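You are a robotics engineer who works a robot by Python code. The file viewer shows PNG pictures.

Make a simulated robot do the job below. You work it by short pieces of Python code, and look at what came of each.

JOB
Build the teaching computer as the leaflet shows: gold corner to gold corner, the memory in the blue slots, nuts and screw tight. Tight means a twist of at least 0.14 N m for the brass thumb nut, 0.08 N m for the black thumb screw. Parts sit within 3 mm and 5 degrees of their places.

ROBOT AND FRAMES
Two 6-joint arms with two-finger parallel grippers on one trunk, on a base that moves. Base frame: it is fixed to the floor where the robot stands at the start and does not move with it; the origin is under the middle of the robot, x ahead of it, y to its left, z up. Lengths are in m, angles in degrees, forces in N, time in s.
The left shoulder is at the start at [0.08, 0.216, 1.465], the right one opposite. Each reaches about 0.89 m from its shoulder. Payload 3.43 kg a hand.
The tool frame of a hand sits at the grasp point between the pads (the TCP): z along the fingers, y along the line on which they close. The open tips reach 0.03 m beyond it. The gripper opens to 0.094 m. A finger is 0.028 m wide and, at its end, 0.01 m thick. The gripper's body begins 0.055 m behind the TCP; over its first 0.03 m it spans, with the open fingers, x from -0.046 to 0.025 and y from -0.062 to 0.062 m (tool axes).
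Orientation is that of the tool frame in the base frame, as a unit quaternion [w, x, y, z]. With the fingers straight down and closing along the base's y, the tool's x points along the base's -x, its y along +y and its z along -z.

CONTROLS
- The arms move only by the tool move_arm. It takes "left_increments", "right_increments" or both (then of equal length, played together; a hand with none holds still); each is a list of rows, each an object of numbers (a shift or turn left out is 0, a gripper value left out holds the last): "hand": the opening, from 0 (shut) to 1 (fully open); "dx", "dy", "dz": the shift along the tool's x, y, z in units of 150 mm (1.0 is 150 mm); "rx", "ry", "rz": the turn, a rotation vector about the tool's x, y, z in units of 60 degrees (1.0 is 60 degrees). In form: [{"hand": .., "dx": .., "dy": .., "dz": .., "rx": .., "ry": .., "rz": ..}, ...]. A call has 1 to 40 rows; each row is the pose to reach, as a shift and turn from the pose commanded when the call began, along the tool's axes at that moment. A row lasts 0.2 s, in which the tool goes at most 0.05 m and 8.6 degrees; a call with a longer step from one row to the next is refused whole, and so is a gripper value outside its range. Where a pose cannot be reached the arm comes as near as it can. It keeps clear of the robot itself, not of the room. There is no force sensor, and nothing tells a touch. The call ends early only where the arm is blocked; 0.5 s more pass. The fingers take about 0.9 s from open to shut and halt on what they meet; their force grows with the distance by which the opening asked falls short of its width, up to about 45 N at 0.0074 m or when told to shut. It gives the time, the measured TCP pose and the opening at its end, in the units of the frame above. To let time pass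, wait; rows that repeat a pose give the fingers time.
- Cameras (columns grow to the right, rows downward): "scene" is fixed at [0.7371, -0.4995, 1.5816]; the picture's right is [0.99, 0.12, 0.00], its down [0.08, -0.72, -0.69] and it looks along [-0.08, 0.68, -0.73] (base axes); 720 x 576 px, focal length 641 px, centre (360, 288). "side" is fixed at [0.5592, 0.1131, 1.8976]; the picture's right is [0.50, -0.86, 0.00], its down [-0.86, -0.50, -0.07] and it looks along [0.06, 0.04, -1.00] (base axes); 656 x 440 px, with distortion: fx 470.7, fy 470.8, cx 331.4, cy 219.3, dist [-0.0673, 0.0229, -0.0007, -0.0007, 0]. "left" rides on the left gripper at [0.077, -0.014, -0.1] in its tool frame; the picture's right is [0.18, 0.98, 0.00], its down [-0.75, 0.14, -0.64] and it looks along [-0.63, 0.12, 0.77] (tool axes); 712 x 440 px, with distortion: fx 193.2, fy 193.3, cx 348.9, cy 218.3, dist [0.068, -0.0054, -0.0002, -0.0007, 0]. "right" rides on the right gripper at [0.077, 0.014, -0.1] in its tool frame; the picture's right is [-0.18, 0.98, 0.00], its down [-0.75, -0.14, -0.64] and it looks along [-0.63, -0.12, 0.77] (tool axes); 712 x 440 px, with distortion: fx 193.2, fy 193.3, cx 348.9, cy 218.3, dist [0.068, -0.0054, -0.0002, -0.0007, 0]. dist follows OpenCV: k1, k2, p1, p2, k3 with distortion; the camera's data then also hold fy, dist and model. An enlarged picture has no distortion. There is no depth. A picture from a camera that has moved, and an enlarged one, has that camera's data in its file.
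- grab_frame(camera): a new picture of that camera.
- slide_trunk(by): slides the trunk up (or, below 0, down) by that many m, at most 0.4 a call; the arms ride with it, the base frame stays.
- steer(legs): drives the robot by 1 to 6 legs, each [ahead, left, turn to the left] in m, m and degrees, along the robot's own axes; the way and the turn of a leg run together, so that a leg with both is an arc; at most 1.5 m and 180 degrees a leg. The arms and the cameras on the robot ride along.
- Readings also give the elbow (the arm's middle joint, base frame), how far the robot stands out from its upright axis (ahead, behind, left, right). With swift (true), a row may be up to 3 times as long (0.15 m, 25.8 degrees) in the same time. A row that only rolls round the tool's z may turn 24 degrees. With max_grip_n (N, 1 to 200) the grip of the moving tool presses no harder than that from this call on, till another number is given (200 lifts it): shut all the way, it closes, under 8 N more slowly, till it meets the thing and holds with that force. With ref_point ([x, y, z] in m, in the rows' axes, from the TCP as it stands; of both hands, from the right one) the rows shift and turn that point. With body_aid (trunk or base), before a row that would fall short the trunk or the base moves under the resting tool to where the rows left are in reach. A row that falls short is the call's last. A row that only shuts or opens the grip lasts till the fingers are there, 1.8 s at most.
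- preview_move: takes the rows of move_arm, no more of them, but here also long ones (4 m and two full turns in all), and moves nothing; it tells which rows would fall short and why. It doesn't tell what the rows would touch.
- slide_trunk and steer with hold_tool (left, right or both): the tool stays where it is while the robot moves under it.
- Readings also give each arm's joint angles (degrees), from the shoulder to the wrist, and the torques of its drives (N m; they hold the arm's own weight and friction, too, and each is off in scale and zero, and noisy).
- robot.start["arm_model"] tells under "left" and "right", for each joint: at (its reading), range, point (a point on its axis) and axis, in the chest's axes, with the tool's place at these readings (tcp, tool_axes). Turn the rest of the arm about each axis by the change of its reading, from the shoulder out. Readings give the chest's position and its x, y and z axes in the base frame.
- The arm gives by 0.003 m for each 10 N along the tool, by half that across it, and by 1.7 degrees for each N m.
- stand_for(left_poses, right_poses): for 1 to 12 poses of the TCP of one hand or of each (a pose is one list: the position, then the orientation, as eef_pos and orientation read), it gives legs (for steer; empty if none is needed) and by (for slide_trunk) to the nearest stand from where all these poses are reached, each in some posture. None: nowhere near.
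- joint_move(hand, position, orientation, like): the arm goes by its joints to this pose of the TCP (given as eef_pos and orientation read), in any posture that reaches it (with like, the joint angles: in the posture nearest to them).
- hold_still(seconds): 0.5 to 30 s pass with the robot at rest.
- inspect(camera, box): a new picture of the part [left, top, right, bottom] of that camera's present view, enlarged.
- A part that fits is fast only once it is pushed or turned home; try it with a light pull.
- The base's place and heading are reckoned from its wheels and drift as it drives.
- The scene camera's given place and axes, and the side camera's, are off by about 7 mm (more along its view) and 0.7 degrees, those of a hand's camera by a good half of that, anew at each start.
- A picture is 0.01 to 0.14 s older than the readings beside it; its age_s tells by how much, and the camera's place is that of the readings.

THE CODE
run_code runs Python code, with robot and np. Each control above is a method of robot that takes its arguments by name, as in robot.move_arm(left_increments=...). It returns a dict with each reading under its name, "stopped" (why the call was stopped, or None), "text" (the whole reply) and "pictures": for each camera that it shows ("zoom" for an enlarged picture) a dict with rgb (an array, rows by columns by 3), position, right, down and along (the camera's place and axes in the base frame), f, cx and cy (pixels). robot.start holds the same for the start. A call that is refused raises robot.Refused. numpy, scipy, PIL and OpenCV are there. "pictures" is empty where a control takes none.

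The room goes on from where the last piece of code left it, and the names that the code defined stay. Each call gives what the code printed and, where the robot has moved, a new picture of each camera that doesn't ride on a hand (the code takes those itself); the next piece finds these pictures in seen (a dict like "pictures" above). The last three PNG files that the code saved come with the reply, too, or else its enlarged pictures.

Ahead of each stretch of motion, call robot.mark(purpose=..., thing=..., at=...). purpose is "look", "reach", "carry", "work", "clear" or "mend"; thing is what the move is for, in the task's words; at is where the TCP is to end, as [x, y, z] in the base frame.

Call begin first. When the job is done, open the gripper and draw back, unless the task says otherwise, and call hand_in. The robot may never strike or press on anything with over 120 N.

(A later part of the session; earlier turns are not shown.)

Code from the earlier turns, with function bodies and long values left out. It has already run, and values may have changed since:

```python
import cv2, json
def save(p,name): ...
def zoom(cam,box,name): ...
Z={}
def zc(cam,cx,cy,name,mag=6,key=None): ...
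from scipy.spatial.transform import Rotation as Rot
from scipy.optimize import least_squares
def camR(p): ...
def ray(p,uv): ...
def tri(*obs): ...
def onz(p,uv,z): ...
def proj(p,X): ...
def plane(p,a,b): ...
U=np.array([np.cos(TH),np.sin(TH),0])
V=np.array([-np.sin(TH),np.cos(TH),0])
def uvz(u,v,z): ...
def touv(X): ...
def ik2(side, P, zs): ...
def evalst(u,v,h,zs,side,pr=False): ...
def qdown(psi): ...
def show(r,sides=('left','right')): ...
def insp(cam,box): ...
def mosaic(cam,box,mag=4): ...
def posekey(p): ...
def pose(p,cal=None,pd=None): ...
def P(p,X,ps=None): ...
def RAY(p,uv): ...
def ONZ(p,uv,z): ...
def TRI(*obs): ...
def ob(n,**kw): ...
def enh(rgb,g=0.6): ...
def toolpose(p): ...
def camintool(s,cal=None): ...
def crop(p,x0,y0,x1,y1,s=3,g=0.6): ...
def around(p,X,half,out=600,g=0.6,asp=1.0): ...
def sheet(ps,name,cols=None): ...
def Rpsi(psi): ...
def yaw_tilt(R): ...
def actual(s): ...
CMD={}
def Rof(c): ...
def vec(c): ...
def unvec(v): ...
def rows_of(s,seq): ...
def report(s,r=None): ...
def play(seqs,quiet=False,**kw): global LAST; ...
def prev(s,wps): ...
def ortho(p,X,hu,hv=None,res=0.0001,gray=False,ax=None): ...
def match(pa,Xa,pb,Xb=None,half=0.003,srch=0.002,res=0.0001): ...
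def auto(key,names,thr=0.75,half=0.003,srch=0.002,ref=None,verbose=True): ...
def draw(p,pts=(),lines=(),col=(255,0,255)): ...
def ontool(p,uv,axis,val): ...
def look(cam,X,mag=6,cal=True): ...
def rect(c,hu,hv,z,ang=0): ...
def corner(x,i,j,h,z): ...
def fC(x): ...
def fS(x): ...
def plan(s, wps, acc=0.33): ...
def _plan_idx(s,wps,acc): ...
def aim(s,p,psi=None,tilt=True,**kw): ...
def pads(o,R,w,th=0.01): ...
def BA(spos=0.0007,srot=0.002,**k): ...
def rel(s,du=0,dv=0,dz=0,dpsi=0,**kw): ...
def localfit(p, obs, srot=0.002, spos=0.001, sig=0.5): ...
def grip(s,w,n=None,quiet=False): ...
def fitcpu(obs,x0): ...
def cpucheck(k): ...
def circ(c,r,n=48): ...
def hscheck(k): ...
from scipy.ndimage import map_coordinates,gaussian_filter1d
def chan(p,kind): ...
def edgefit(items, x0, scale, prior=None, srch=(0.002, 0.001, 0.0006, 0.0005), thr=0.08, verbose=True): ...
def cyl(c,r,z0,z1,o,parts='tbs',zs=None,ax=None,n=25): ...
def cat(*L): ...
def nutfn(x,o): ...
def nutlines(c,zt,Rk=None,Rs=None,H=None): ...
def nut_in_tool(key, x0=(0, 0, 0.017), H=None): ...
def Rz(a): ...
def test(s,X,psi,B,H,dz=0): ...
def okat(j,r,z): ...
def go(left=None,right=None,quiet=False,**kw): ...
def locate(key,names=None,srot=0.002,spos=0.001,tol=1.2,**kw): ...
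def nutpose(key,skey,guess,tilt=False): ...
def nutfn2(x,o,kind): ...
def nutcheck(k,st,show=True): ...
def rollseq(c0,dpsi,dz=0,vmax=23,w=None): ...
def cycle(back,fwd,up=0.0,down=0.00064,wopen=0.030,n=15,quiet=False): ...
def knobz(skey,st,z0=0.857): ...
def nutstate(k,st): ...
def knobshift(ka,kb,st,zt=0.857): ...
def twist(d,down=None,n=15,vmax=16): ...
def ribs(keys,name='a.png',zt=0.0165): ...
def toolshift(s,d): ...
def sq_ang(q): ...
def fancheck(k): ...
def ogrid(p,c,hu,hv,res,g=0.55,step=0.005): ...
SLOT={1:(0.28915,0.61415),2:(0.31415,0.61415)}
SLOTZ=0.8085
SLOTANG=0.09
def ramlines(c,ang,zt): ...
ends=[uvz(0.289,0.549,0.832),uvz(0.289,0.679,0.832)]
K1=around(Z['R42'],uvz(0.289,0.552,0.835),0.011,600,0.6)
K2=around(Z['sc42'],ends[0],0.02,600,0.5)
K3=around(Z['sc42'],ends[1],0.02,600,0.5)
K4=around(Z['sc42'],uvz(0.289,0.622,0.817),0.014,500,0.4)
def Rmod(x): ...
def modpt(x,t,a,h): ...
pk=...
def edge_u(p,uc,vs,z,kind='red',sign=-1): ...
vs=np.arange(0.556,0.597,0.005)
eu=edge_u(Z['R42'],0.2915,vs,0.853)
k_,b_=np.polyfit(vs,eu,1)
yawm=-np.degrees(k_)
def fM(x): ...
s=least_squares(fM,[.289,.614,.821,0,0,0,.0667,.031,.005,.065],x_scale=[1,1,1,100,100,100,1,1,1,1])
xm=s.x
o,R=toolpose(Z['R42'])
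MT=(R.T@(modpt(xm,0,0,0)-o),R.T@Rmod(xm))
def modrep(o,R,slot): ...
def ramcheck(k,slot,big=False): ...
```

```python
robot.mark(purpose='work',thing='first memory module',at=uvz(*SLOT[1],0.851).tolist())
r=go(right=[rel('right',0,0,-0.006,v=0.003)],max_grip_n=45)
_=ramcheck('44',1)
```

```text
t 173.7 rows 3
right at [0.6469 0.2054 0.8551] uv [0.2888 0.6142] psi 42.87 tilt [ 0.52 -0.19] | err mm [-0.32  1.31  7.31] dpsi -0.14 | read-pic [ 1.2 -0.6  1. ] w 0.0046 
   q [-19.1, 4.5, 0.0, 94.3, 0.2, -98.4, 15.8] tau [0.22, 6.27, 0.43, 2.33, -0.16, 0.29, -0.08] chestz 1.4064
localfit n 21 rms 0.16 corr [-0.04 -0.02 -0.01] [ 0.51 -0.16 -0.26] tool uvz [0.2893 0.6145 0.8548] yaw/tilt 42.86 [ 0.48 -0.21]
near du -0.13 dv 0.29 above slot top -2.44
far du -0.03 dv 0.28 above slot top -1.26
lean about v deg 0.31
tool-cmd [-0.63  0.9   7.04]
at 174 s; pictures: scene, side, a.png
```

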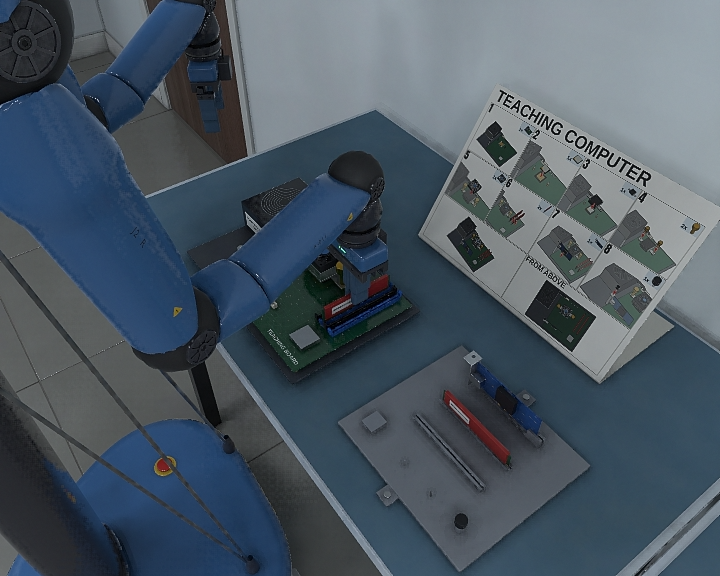

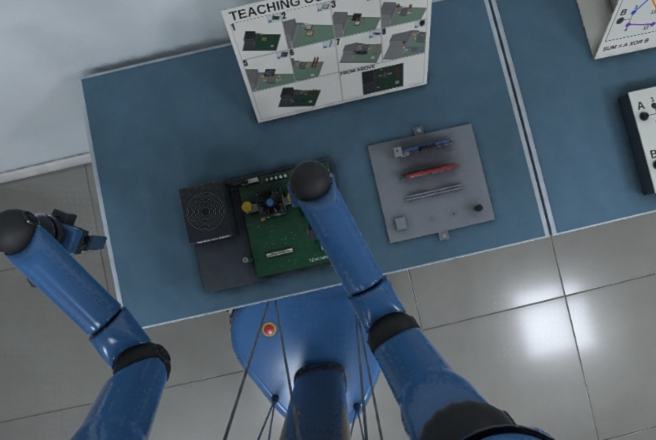

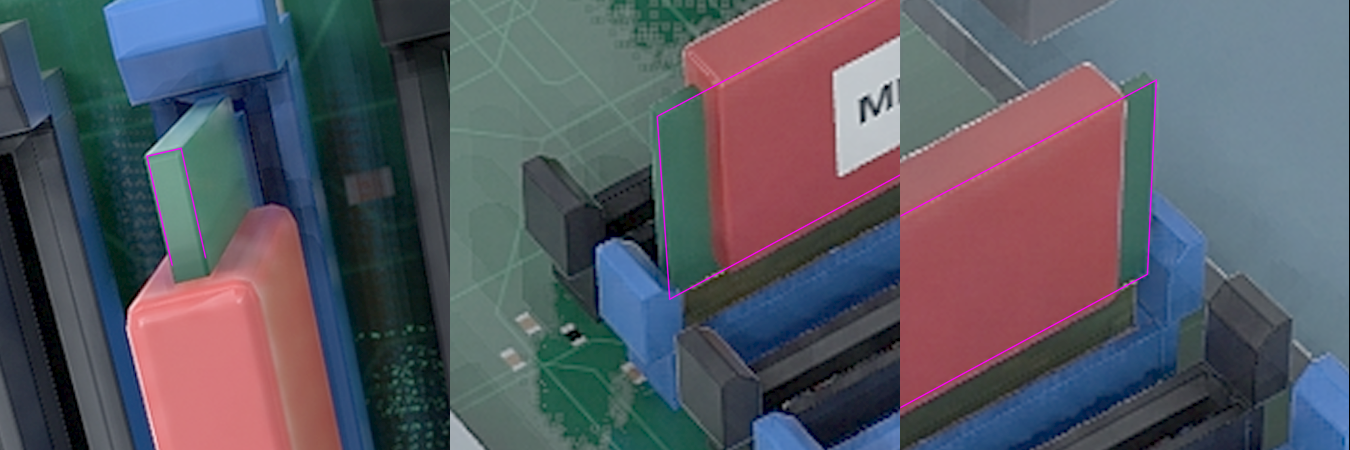

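```python
r=go(right=[rel('right',0,0,-0.009,v=0.003,t=(-0.35*U)[:2])],max_grip_n=45)
_=ramcheck('45',1)
```

```text
t 174.7 rows 4
right at [0.6473 0.2051 0.8502] uv [0.2893 0.6143] psi 42.94 tilt [0.01 0.17] | err mm [ 0.1   1.   11.41] dpsi -0.07 | read-pic [-0.1 -0.7  1.5] w 0.0046 
   q [-19.0, 5.0, 0.0, 92.8, 0.2, -98.0, 15.7] tau [-0.17, 2.16, 0.5, -1.5, 0.09, 0.77, -0.06] chestz 1.4049
localfit n 20 rms 0.16 corr [ 0.02 -0.07 -0.06] [0.2  0.5  0.54] tool uvz [0.2892 0.6149 0.8508] yaw/tilt 42.88 [0.03 0.1 ]
near du -0.14 dv 0.28 above slot top -5.81
far du -0.07 dv 0.28 above slot top -5.85
lean about v deg 0.19
tool-cmd [-0.76  1.34 12.05]
at 175 s; pictures: scene, side, a.png
```

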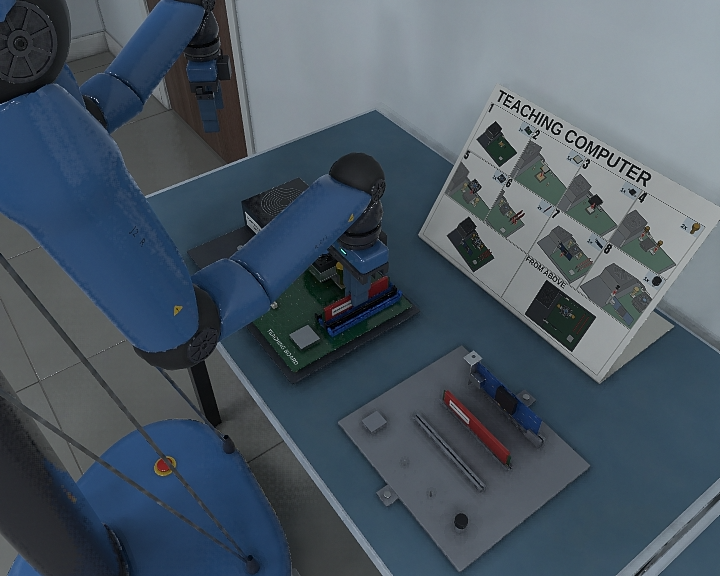

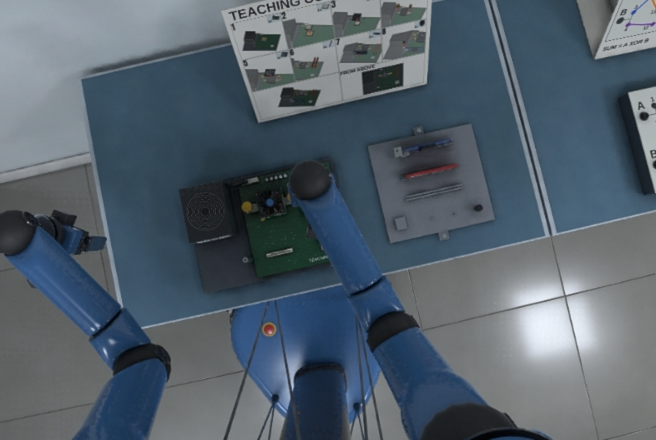

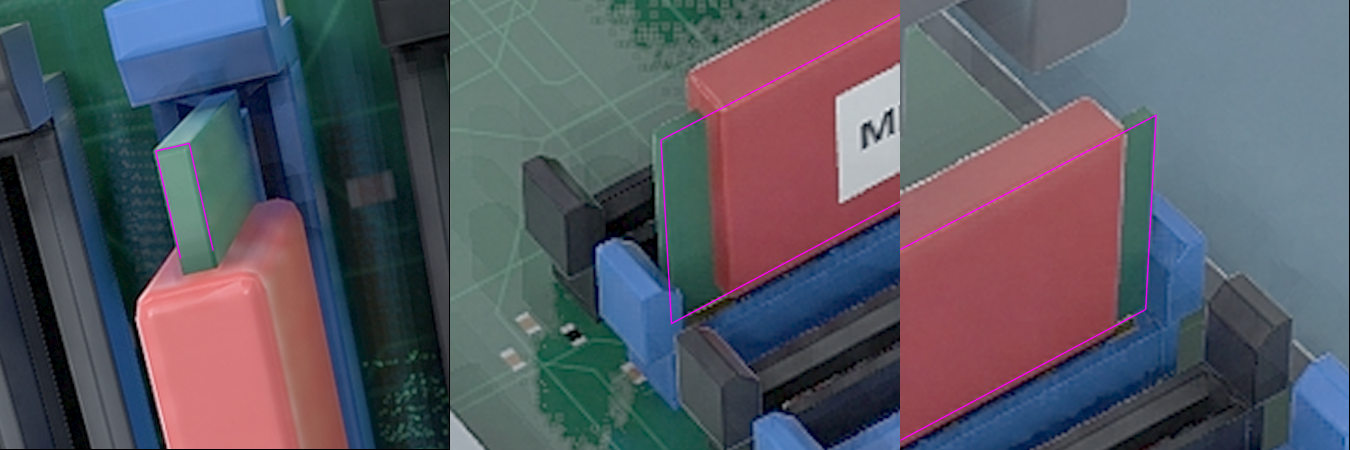

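```python
r=go(right=[rel('right',0,0,-0.004,v=0.003)],max_grip_n=45)
_=ramcheck('46',1)
```

```text
t 175.3 rows 2
right at [0.6473 0.2052 0.8502] uv [0.2892 0.6143] psi 42.94 tilt [-0.02  0.12] | err mm [ 0.09  1.05 15.45] dpsi -0.07 | read-pic [-0.2 -0.8  1.5] w 0.0046 
   q [-19.0, 5.1, 0.0, 92.6, 0.2, -98.0, 15.7] tau [-0.45, -0.81, 0.75, -2.53, 0.06, 1.16, -0.03] chestz 1.4075
localfit n 20 rms 0.15 corr [ 0.02 -0.07 -0.06] [0.15 0.49 0.49] tool uvz [0.2891 0.6149 0.8508] yaw/tilt 42.88 [0.   0.05]
near du -0.15 dv 0.28 above slot top -5.85
far du -0.10 dv 0.28 above slot top -5.84
lean about v deg 0.13
tool-cmd [-0.83  1.33 16.04]
at 175 s; pictures: scene, side, a.png
```

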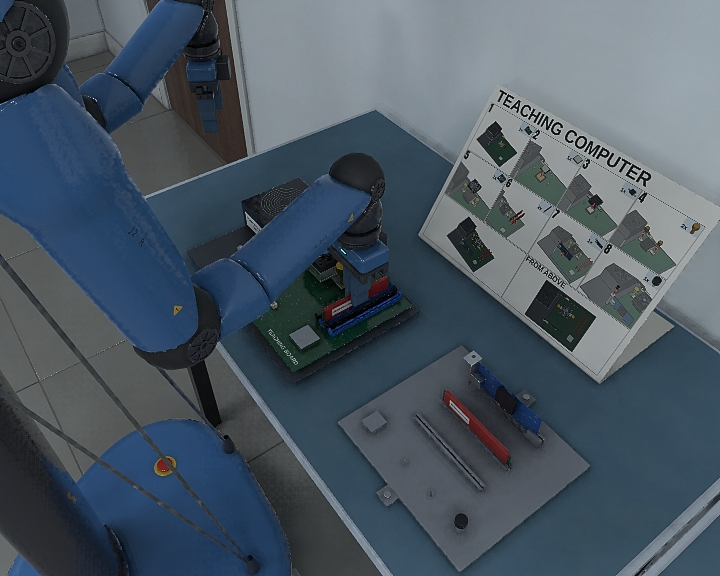

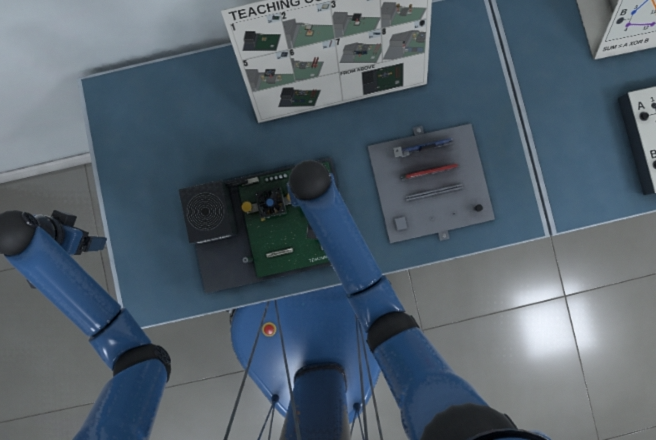

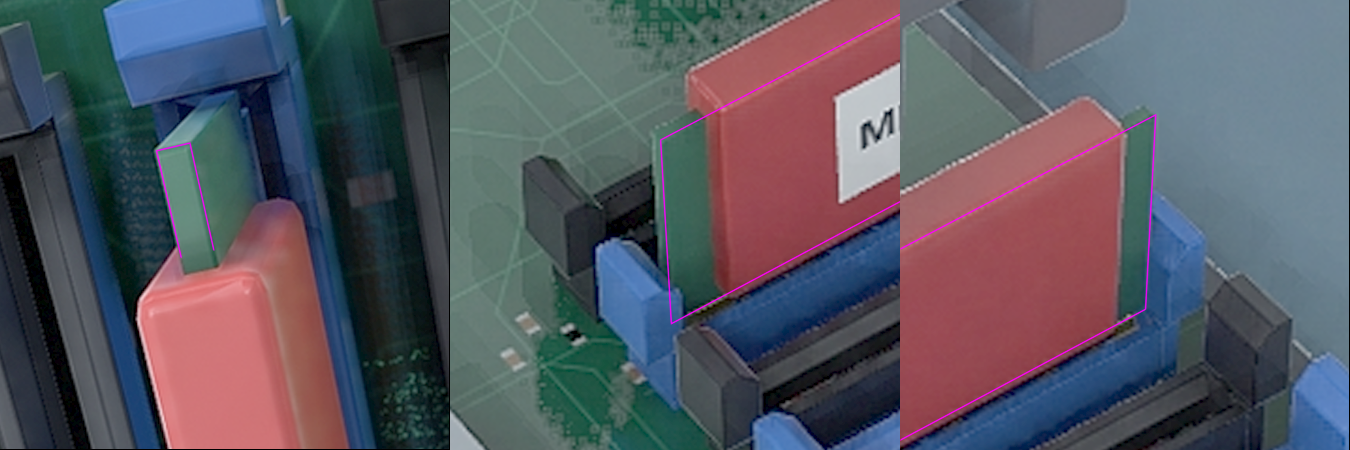

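```python
r=go(right=[rel('right',0,0,0.0156+0.0022,v=0.006,t=np.zeros(2))],max_grip_n=45)
_=ramcheck('47',1)
```

```text
t 176.3 rows 4
right at [0.6474 0.2051 0.8503] uv [0.2894 0.6143] psi 42.95 tilt [0.07 0.23] | err mm [ 0.19  0.92 -2.31] dpsi -0.06 | read-pic [-0.1 -0.7  1.5] w 0.0046 
   q [-19.2, 4.4, 0.0, 94.0, 0.2, -98.4, 15.8] tau [0.52, 11.73, 0.68, 8.17, -0.09, -0.17, -0.06] chestz 1.4058
localfit n 20 rms 0.15 corr [ 0.02 -0.07 -0.06] [0.16 0.54 0.48] tool uvz [0.2893 0.6149 0.8509] yaw/tilt 42.89 [0.1  0.16]
near du -0.13 dv 0.29 above slot top -5.79
far du -0.09 dv 0.29 above slot top -5.82
lean about v deg 0.28
tool-cmd [-0.7   1.35 -1.72]
at 176 s; pictures: scene, side, a.png
```

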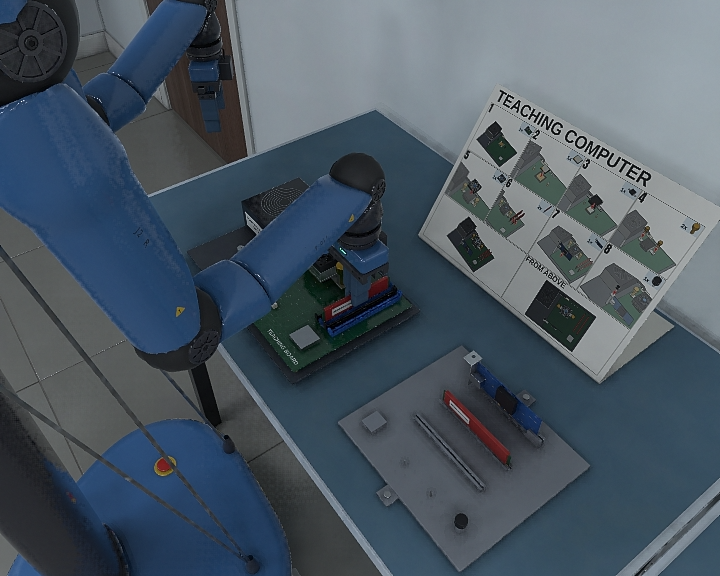

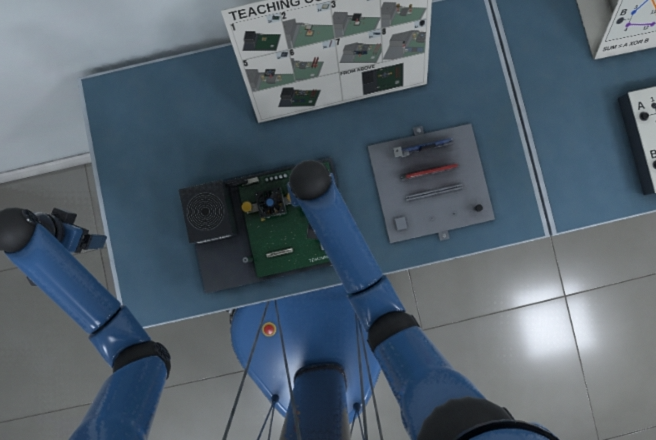

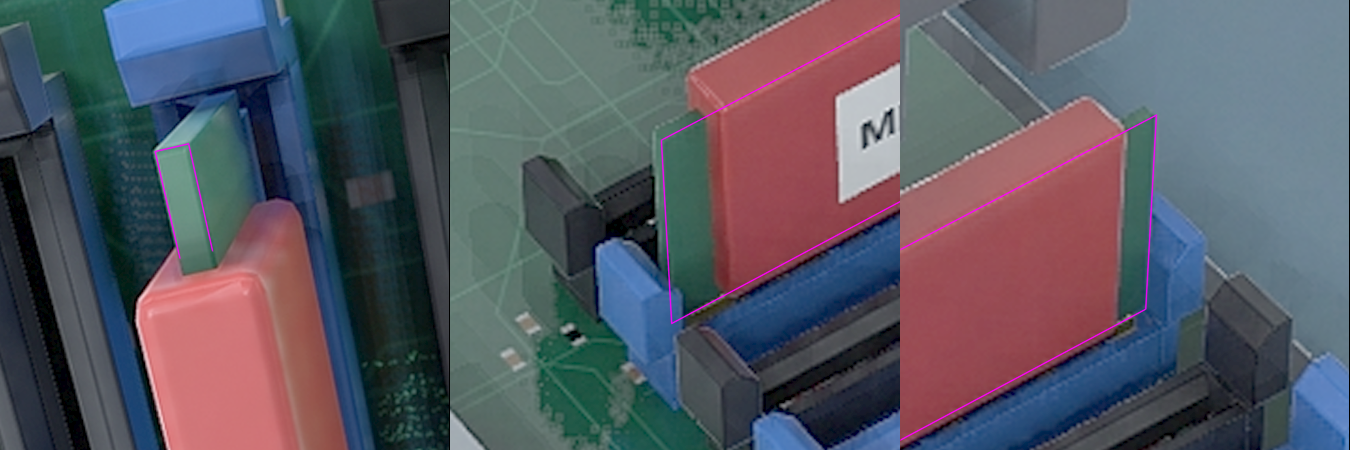

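```python
robot.mark(purpose='clear',thing='first memory module',at=uvz(*SLOT[1],0.893).tolist())
r=grip('right',0.018,quiet=True)
robot.mark(purpose='reach',thing='second memory module',at=uvz(0.570,0.6146,0.834).tolist())
g=uvz(0.5696,0.6134,0.834)
r=go(right=[dict(p=CMD['right']['p']*[1,1,0]+[0,0,0.895],r=0.016),dict(p=np.r_[g[:2],0.885],psi=-47.05,r=0.025),dict(p=g,v=0.015)])
Z['R48']=mosaic('right',[270,0,430,240],5)
def tortho(p,c,hx,hy,res,g=0.6):
    o,R=toolpose(p);return enh(ortho(p,o+R@np.array(c),hy,hx,res,ax=(R[:,1],R[:,0])),g)
def cross(im):
    im=np.ascontiguousarray(im);H,W=im.shape[:2];cv2.line(im,(W//2,0),(W//2,H),(255,255,0),1);cv2.line(im,(0,H//2),(W,H//2),(255,255,0),1);return im
sheet([cross(tortho(Z[k],(x,0,0.0155),0.008,0.008,0.00005)) for k in('R42','R48') for x in(0.06215,0.025)],'a.png')
```

```text
t 180.9 rows 17
right at [ 0.8374 -0.0026  0.8347] uv [0.5709 0.6126] psi -46.97 tilt [-0.    0.03] | err mm [ 0.27 -1.46  0.68] dpsi 0.08 | read-pic [-0.6  0.4 -0.3] w 0.0175 
   q [22.1, 8.2, 0.0, 85.9, 0.1, -94.2, 64.4] tau [-0.76, 11.7, 1.08, 7.57, 0.32, 0.1, -0.05] chestz 1.4069
at 181 s; pictures: scene, side, a.png
```

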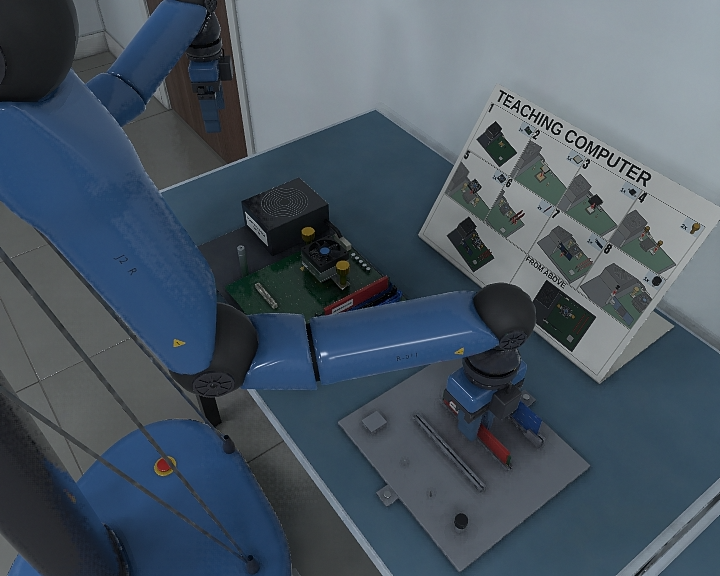

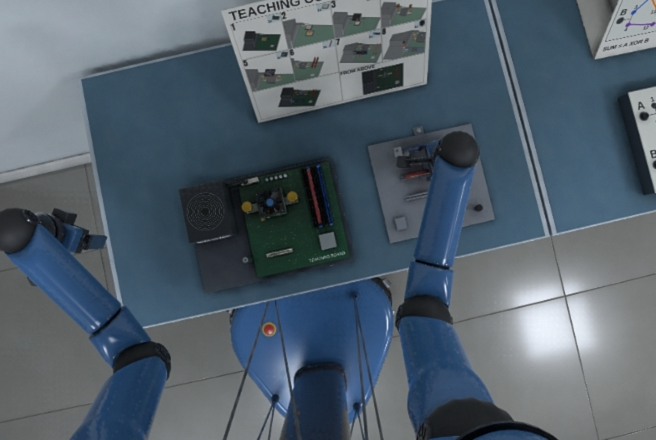

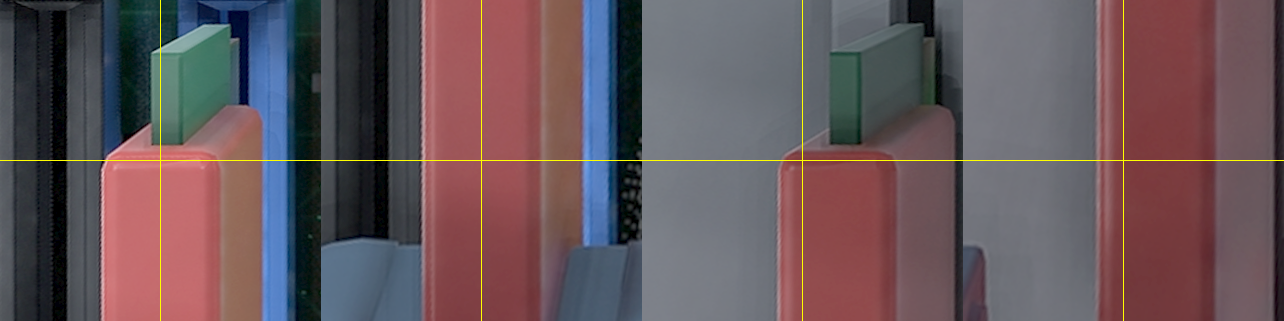

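```python
c=toolshift('right',[0,0.0015,0.0])
r=play({'right':[c,dict(c,w=0.0)]},max_grip_n=45)
assert 0.002<r['right_grip_width']<0.008
hov=uvz(SLOT[2][0]+0.0008,SLOT[2][1]-0.0006,0.866)
robot.mark(purpose='carry',thing='second memory module',at=uvz(*SLOT[2],0.851).tolist())
r=go(right=[dict(p=CMD['right']['p']*[1,1,0]+[0,0,0.897],r=0.016),dict(p=np.r_[hov[:2],0.893],psi=43.0,r=0.015),dict(p=hov,v=0.012)])
Z['R49']=mosaic('right',[260,0,520,200],6);Z['sc49']=mosaic('scene',[305,250,425,346],6)
o,R=locate('R49');c,Rm=modrep(o,R,2)
f=lambda t,L,h0,h1:[c+Rm@np.array([t,a*L,h]) for a,h in((-1,h0),(1,h0),(1,h1),(-1,h1),(-1,h0))]
L=[f(0.00075,0.0669,0.0057,0.0304),f(0.00075,0.0656,0,0.0057),[c+Rm@np.array([0.00075,a,h]) for a,h in((.0066,0),(.0066,.005),(.0097,.005),(.0097,0))],[c+Rm@np.array([t,-0.0669+a,0.0304]) for t,a in((.00075,.004),(.00075,0),(-.00075,0),(-.00075,.004))]];u=SLOT[2][0]
K1=around(Z['R49'],uvz(u,0.552,0.835),0.011,450,0.6);K2=around(Z['sc49'],uvz(u,0.549,0.83),0.02,450,0.5);K3=around(Z['sc49'],uvz(u,0.679,0.83),0.02,450,0.5);K4=around(Z['sc49'],uvz(u,0.622,0.817),0.014,450,0.45)
sheet([draw(K1,lines=L[3:]),draw(K2,lines=L[:2]),draw(K3,lines=L[:2]),draw(K4,lines=L[2:3])],'a.png')
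```

```text
t 181.8 rows 2
right at [ 0.8395 -0.0011  0.8339] uv [0.5712 0.6152] psi -47.00 tilt [ 0.15 -0.01] | err mm [ 1.33 -0.93 -0.07] dpsi 0.05 | read-pic [ 0.3  0.1 -0.6] w 0.0046 
   q [22.0, 8.6, 0.0, 85.5, 0.1, -93.9, 64.5] tau [0.14, 10.66, 0.53, 7.24, 0.27, -0.16, -0.07] chestz 1.4069
t 185.7 rows 17
right at [0.6646 0.1852 0.8678] uv [0.3156 0.6135] psi 43.04 tilt [ 0.   -0.15] | err mm [ 0.39 -0.55  1.77] dpsi 0.04 | read-pic [-0.1 -0.  -0.4] w 0.0046 
   q [-15.7, 3.5, 0.0, 97.9, -0.2, -101.4, 12.0] tau [-0.36, 9.99, 0.55, 7.23, 0.29, -0.02, -0.04] chestz 1.4069
localfit n 24 rms 0.15 corr [-0.03 -0.03  0.02] [ 0.07  0.62 -0.34] tool uvz [0.3153 0.6139 0.8675] yaw/tilt 43.06 [-0.03 -0.18]
near du 1.34 dv -0.53 above slot top 10.59
far du 0.98 dv -0.54 above slot top 10.93
lean about v deg -0.04
at 186 s; pictures: scene, side, a.png
```

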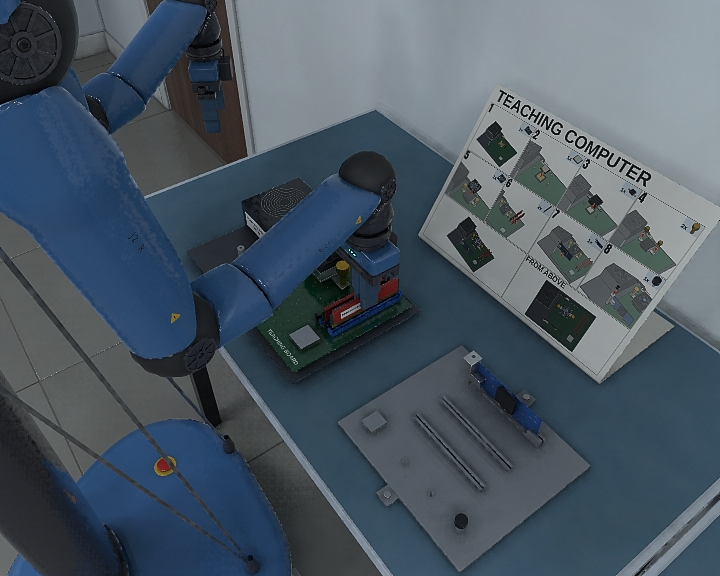

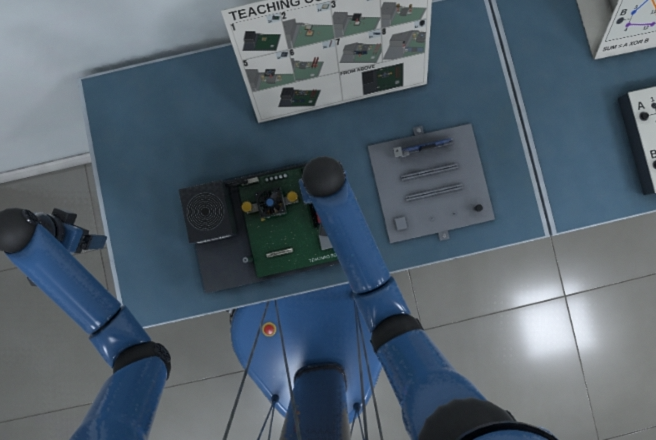

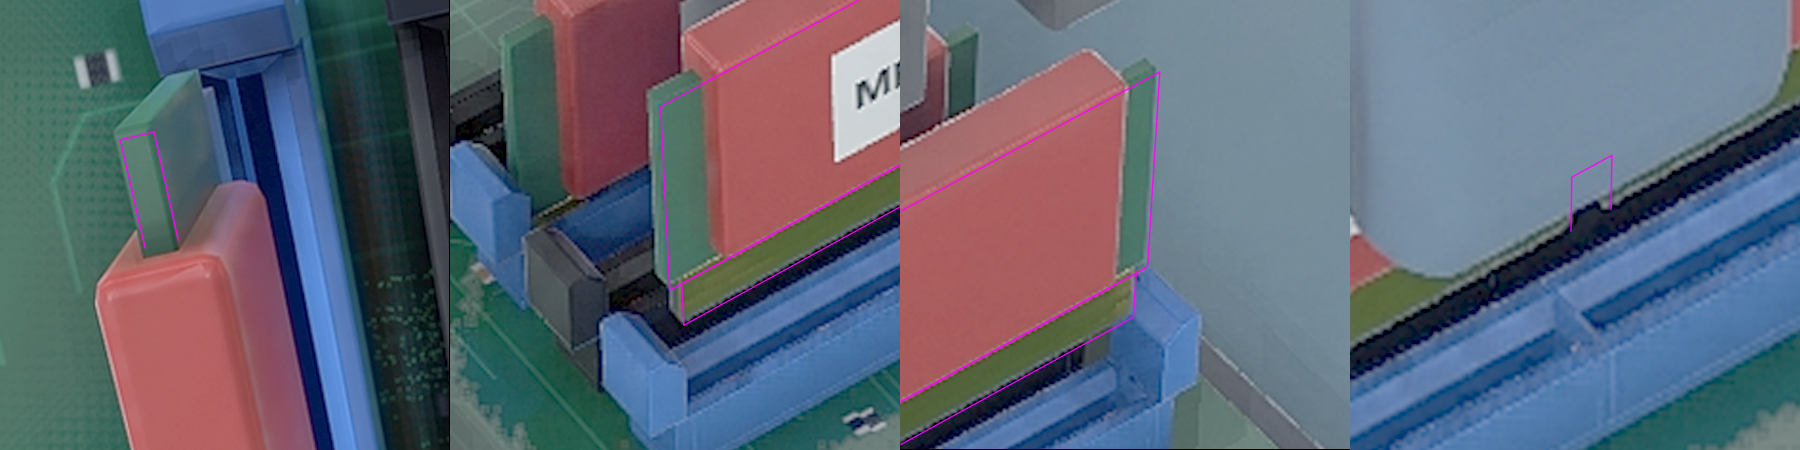

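```python
MT=(MT[0]+np.array([0.00025,0,-0.0005]),MT[1])
r=go(right=[rel('right',-0.0011,0.0007,-0.004,-0.12,v=0.004,r=0.001),rel('right',-0.0011,0.0007,-0.0135,-0.12,v=0.004)])
_=ramcheck('50',2)
```

```text
t 186.7 rows 4
right at [0.6646 0.1872 0.855 ] uv [0.3142 0.6149] psi 42.89 tilt [ 0.1  -0.23] | err mm [0.68 0.17 2.54] dpsi 0.01 | read-pic [ 0.9 -0.1  0.1] w 0.0046 
   q [-15.7, 3.6, 0.0, 95.6, -0.1, -99.0, 12.2] tau [0.14, 7.9, 0.57, 4.54, 0.13, 0.01, -0.14] chestz 1.4067
localfit n 19 rms 0.19 corr [ 0.05 -0.02  0.  ] [0.08 0.08 0.84] tool uvz [0.3141 0.6151 0.8559] yaw/tilt 42.89 [ 0.15 -0.25]
near du -0.03 dv 0.48 above slot top -0.62
far du 0.01 dv 0.47 above slot top 0.11
lean about v deg 0.04
tool-cmd [0.3  0.81 3.44]
at 187 s; pictures: scene, side, a.png
```

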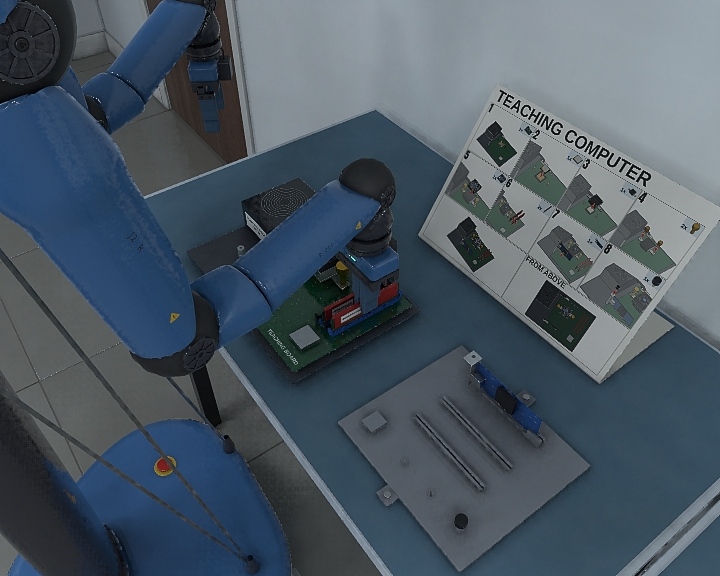

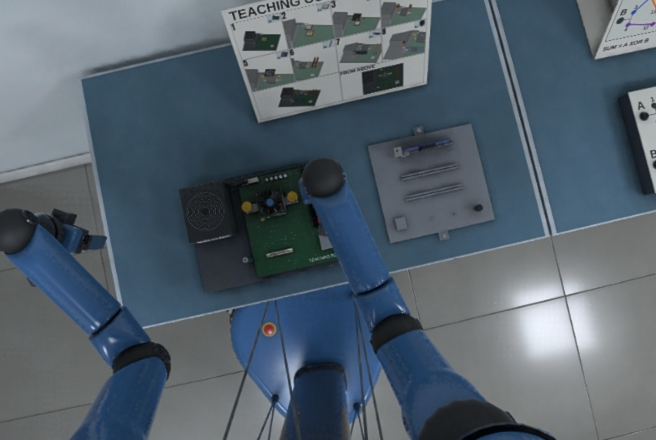

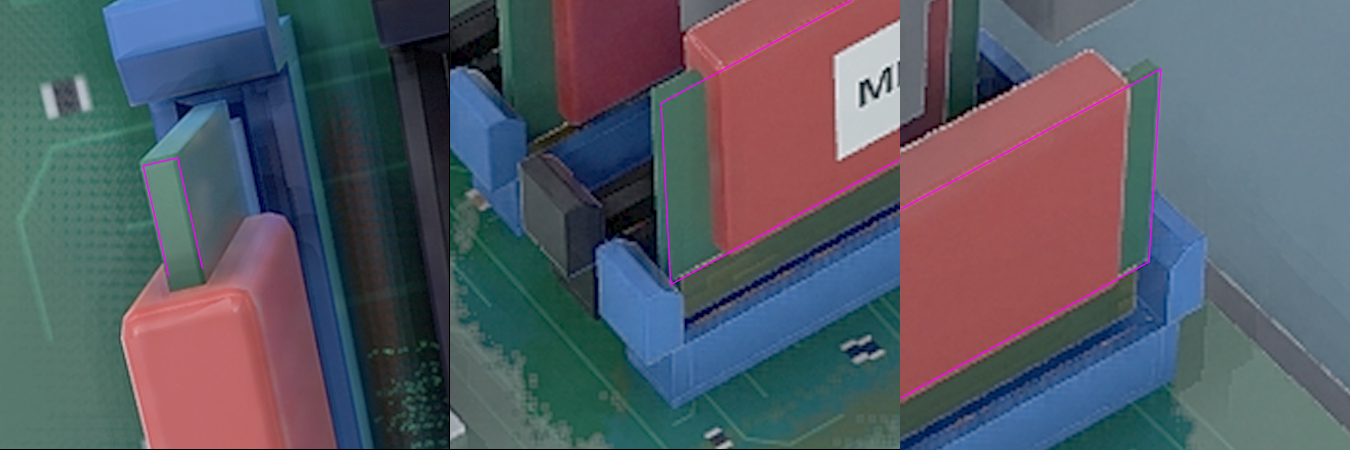

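```python
robot.mark(purpose='work',thing='second memory module',at=uvz(*SLOT[2],0.850).tolist())
r=go(right=[rel('right',0,-0.0001,-0.017,v=0.003,t=(-0.3*U)[:2])],max_grip_n=45)
_=ramcheck('51',2)
```

```text
t 188.1 rows 6
right at [0.664  0.1876 0.8507] uv [0.3135 0.6147] psi 42.83 tilt [-0.04 -0.21] | err mm [ 0.17  0.62 15.22] dpsi -0.05 | read-pic [ 0.6 -0.4  0.3] w 0.0046 
   q [-15.7, 4.1, 0.0, 93.6, -0.2, -98.0, 12.3] tau [-1.03, -0.23, 0.93, -3.4, 0.83, 1.07, -0.07] chestz 1.4073
localfit n 17 rms 0.18 corr [-0.04 -0.01  0.02] [ 0.72  0.07 -0.8 ] tool uvz [0.314  0.6152 0.8499] yaw/tilt 42.85 [-0.08 -0.22]
near du -0.12 dv 0.52 above slot top -6.45
far du 0.00 dv 0.52 above slot top -6.11
lean about v deg -0.11
tool-cmd [ 0.13  1.1  14.41]
at 188 s; pictures: scene, side, a.png
```

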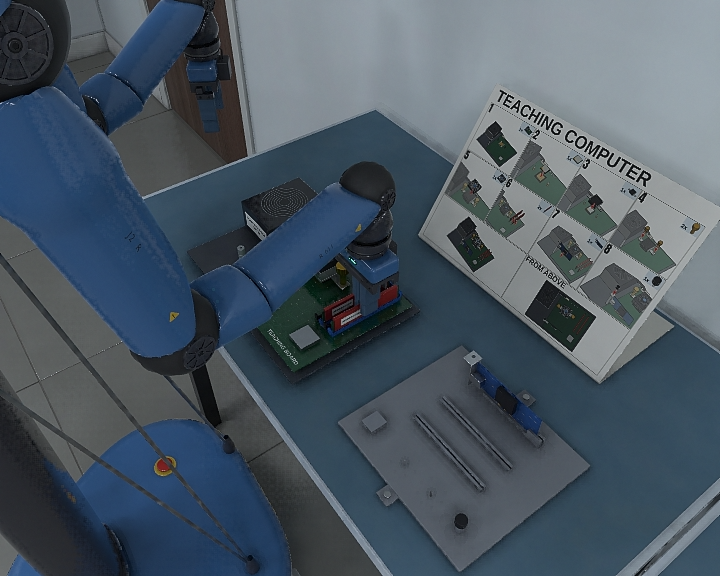

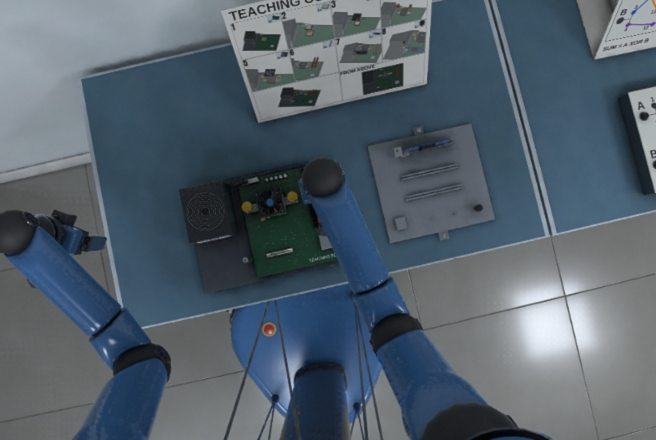

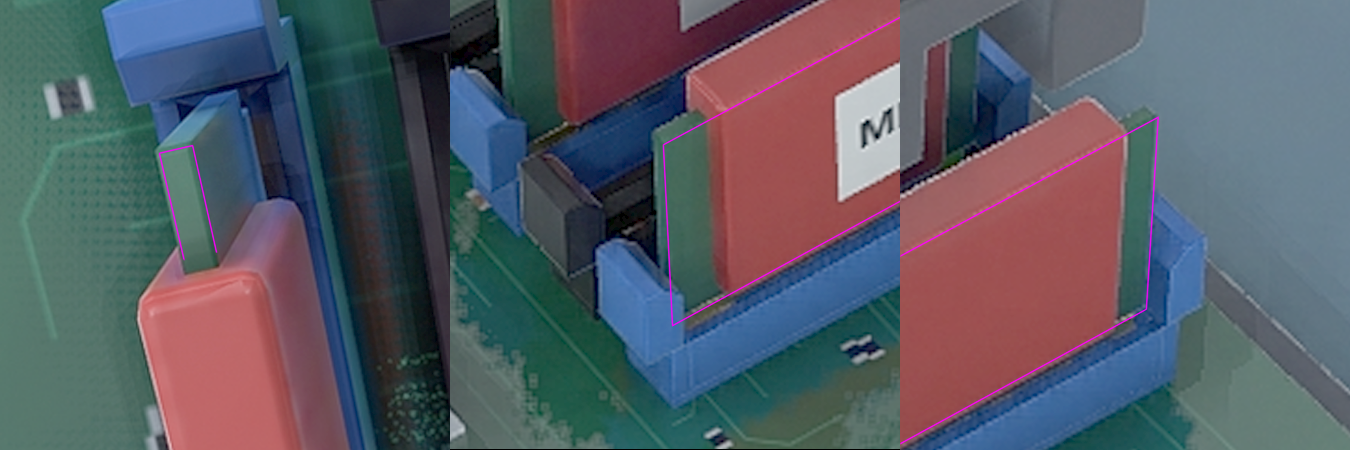

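```python
r=go(right=[rel('right',0,0,0.0135+0.0022,v=0.006,t=np.zeros(2))],max_grip_n=45)
_=ramcheck('52',2)
Z['sc_card2']=mosaic('scene',[450,340,570,460],6);Z['si_card2']=look('side',uvz(0.56,0.675,0.82))
sheet([crop(Z['sc_card2'],40,20,660,700,1.4,0.55),crop(Z['si_card2'],100,100,560,340,2,0.55)],'b.png')
Z['R52w']=mosaic('right',[450,0,712,110],4)
sheet([ogrid(Z[k],(0.155,0.505,0.811),0.06,0.012,0.0001) for k in('sc_pci','si_pci','R52w')],'c.png',1)
```

```text
t 189.0 rows 3
right at [0.6653 0.1877 0.85  ] uv [0.3143 0.6157] psi 42.87 tilt [ 0.01 -0.05] | err mm [ 1.46  0.75 -1.23] dpsi -0.01 | read-pic [-0.5 -0.6  1.1] w 0.0046 
   q [-15.7, 3.5, 0.0, 94.8, 0.0, -98.3, 12.3] tau [0.08, 11.63, 0.7, 8.28, 0.38, 0.35, -0.14] chestz 1.4062
localfit n 18 rms 0.19 corr [0.02 0.   0.  ] [-0.41 -0.22 -0.05] tool uvz [0.3141 0.6153 0.8499] yaw/tilt 42.87 [ 0.03 -0.05]
near du -0.10 dv 0.52 above slot top -6.36
far du -0.02 dv 0.52 above slot top -6.15
lean about v deg 0.08
tool-cmd [ 0.3   1.15 -1.27]
at 189 s; pictures: scene, side, a.png, b.png, c.png
```

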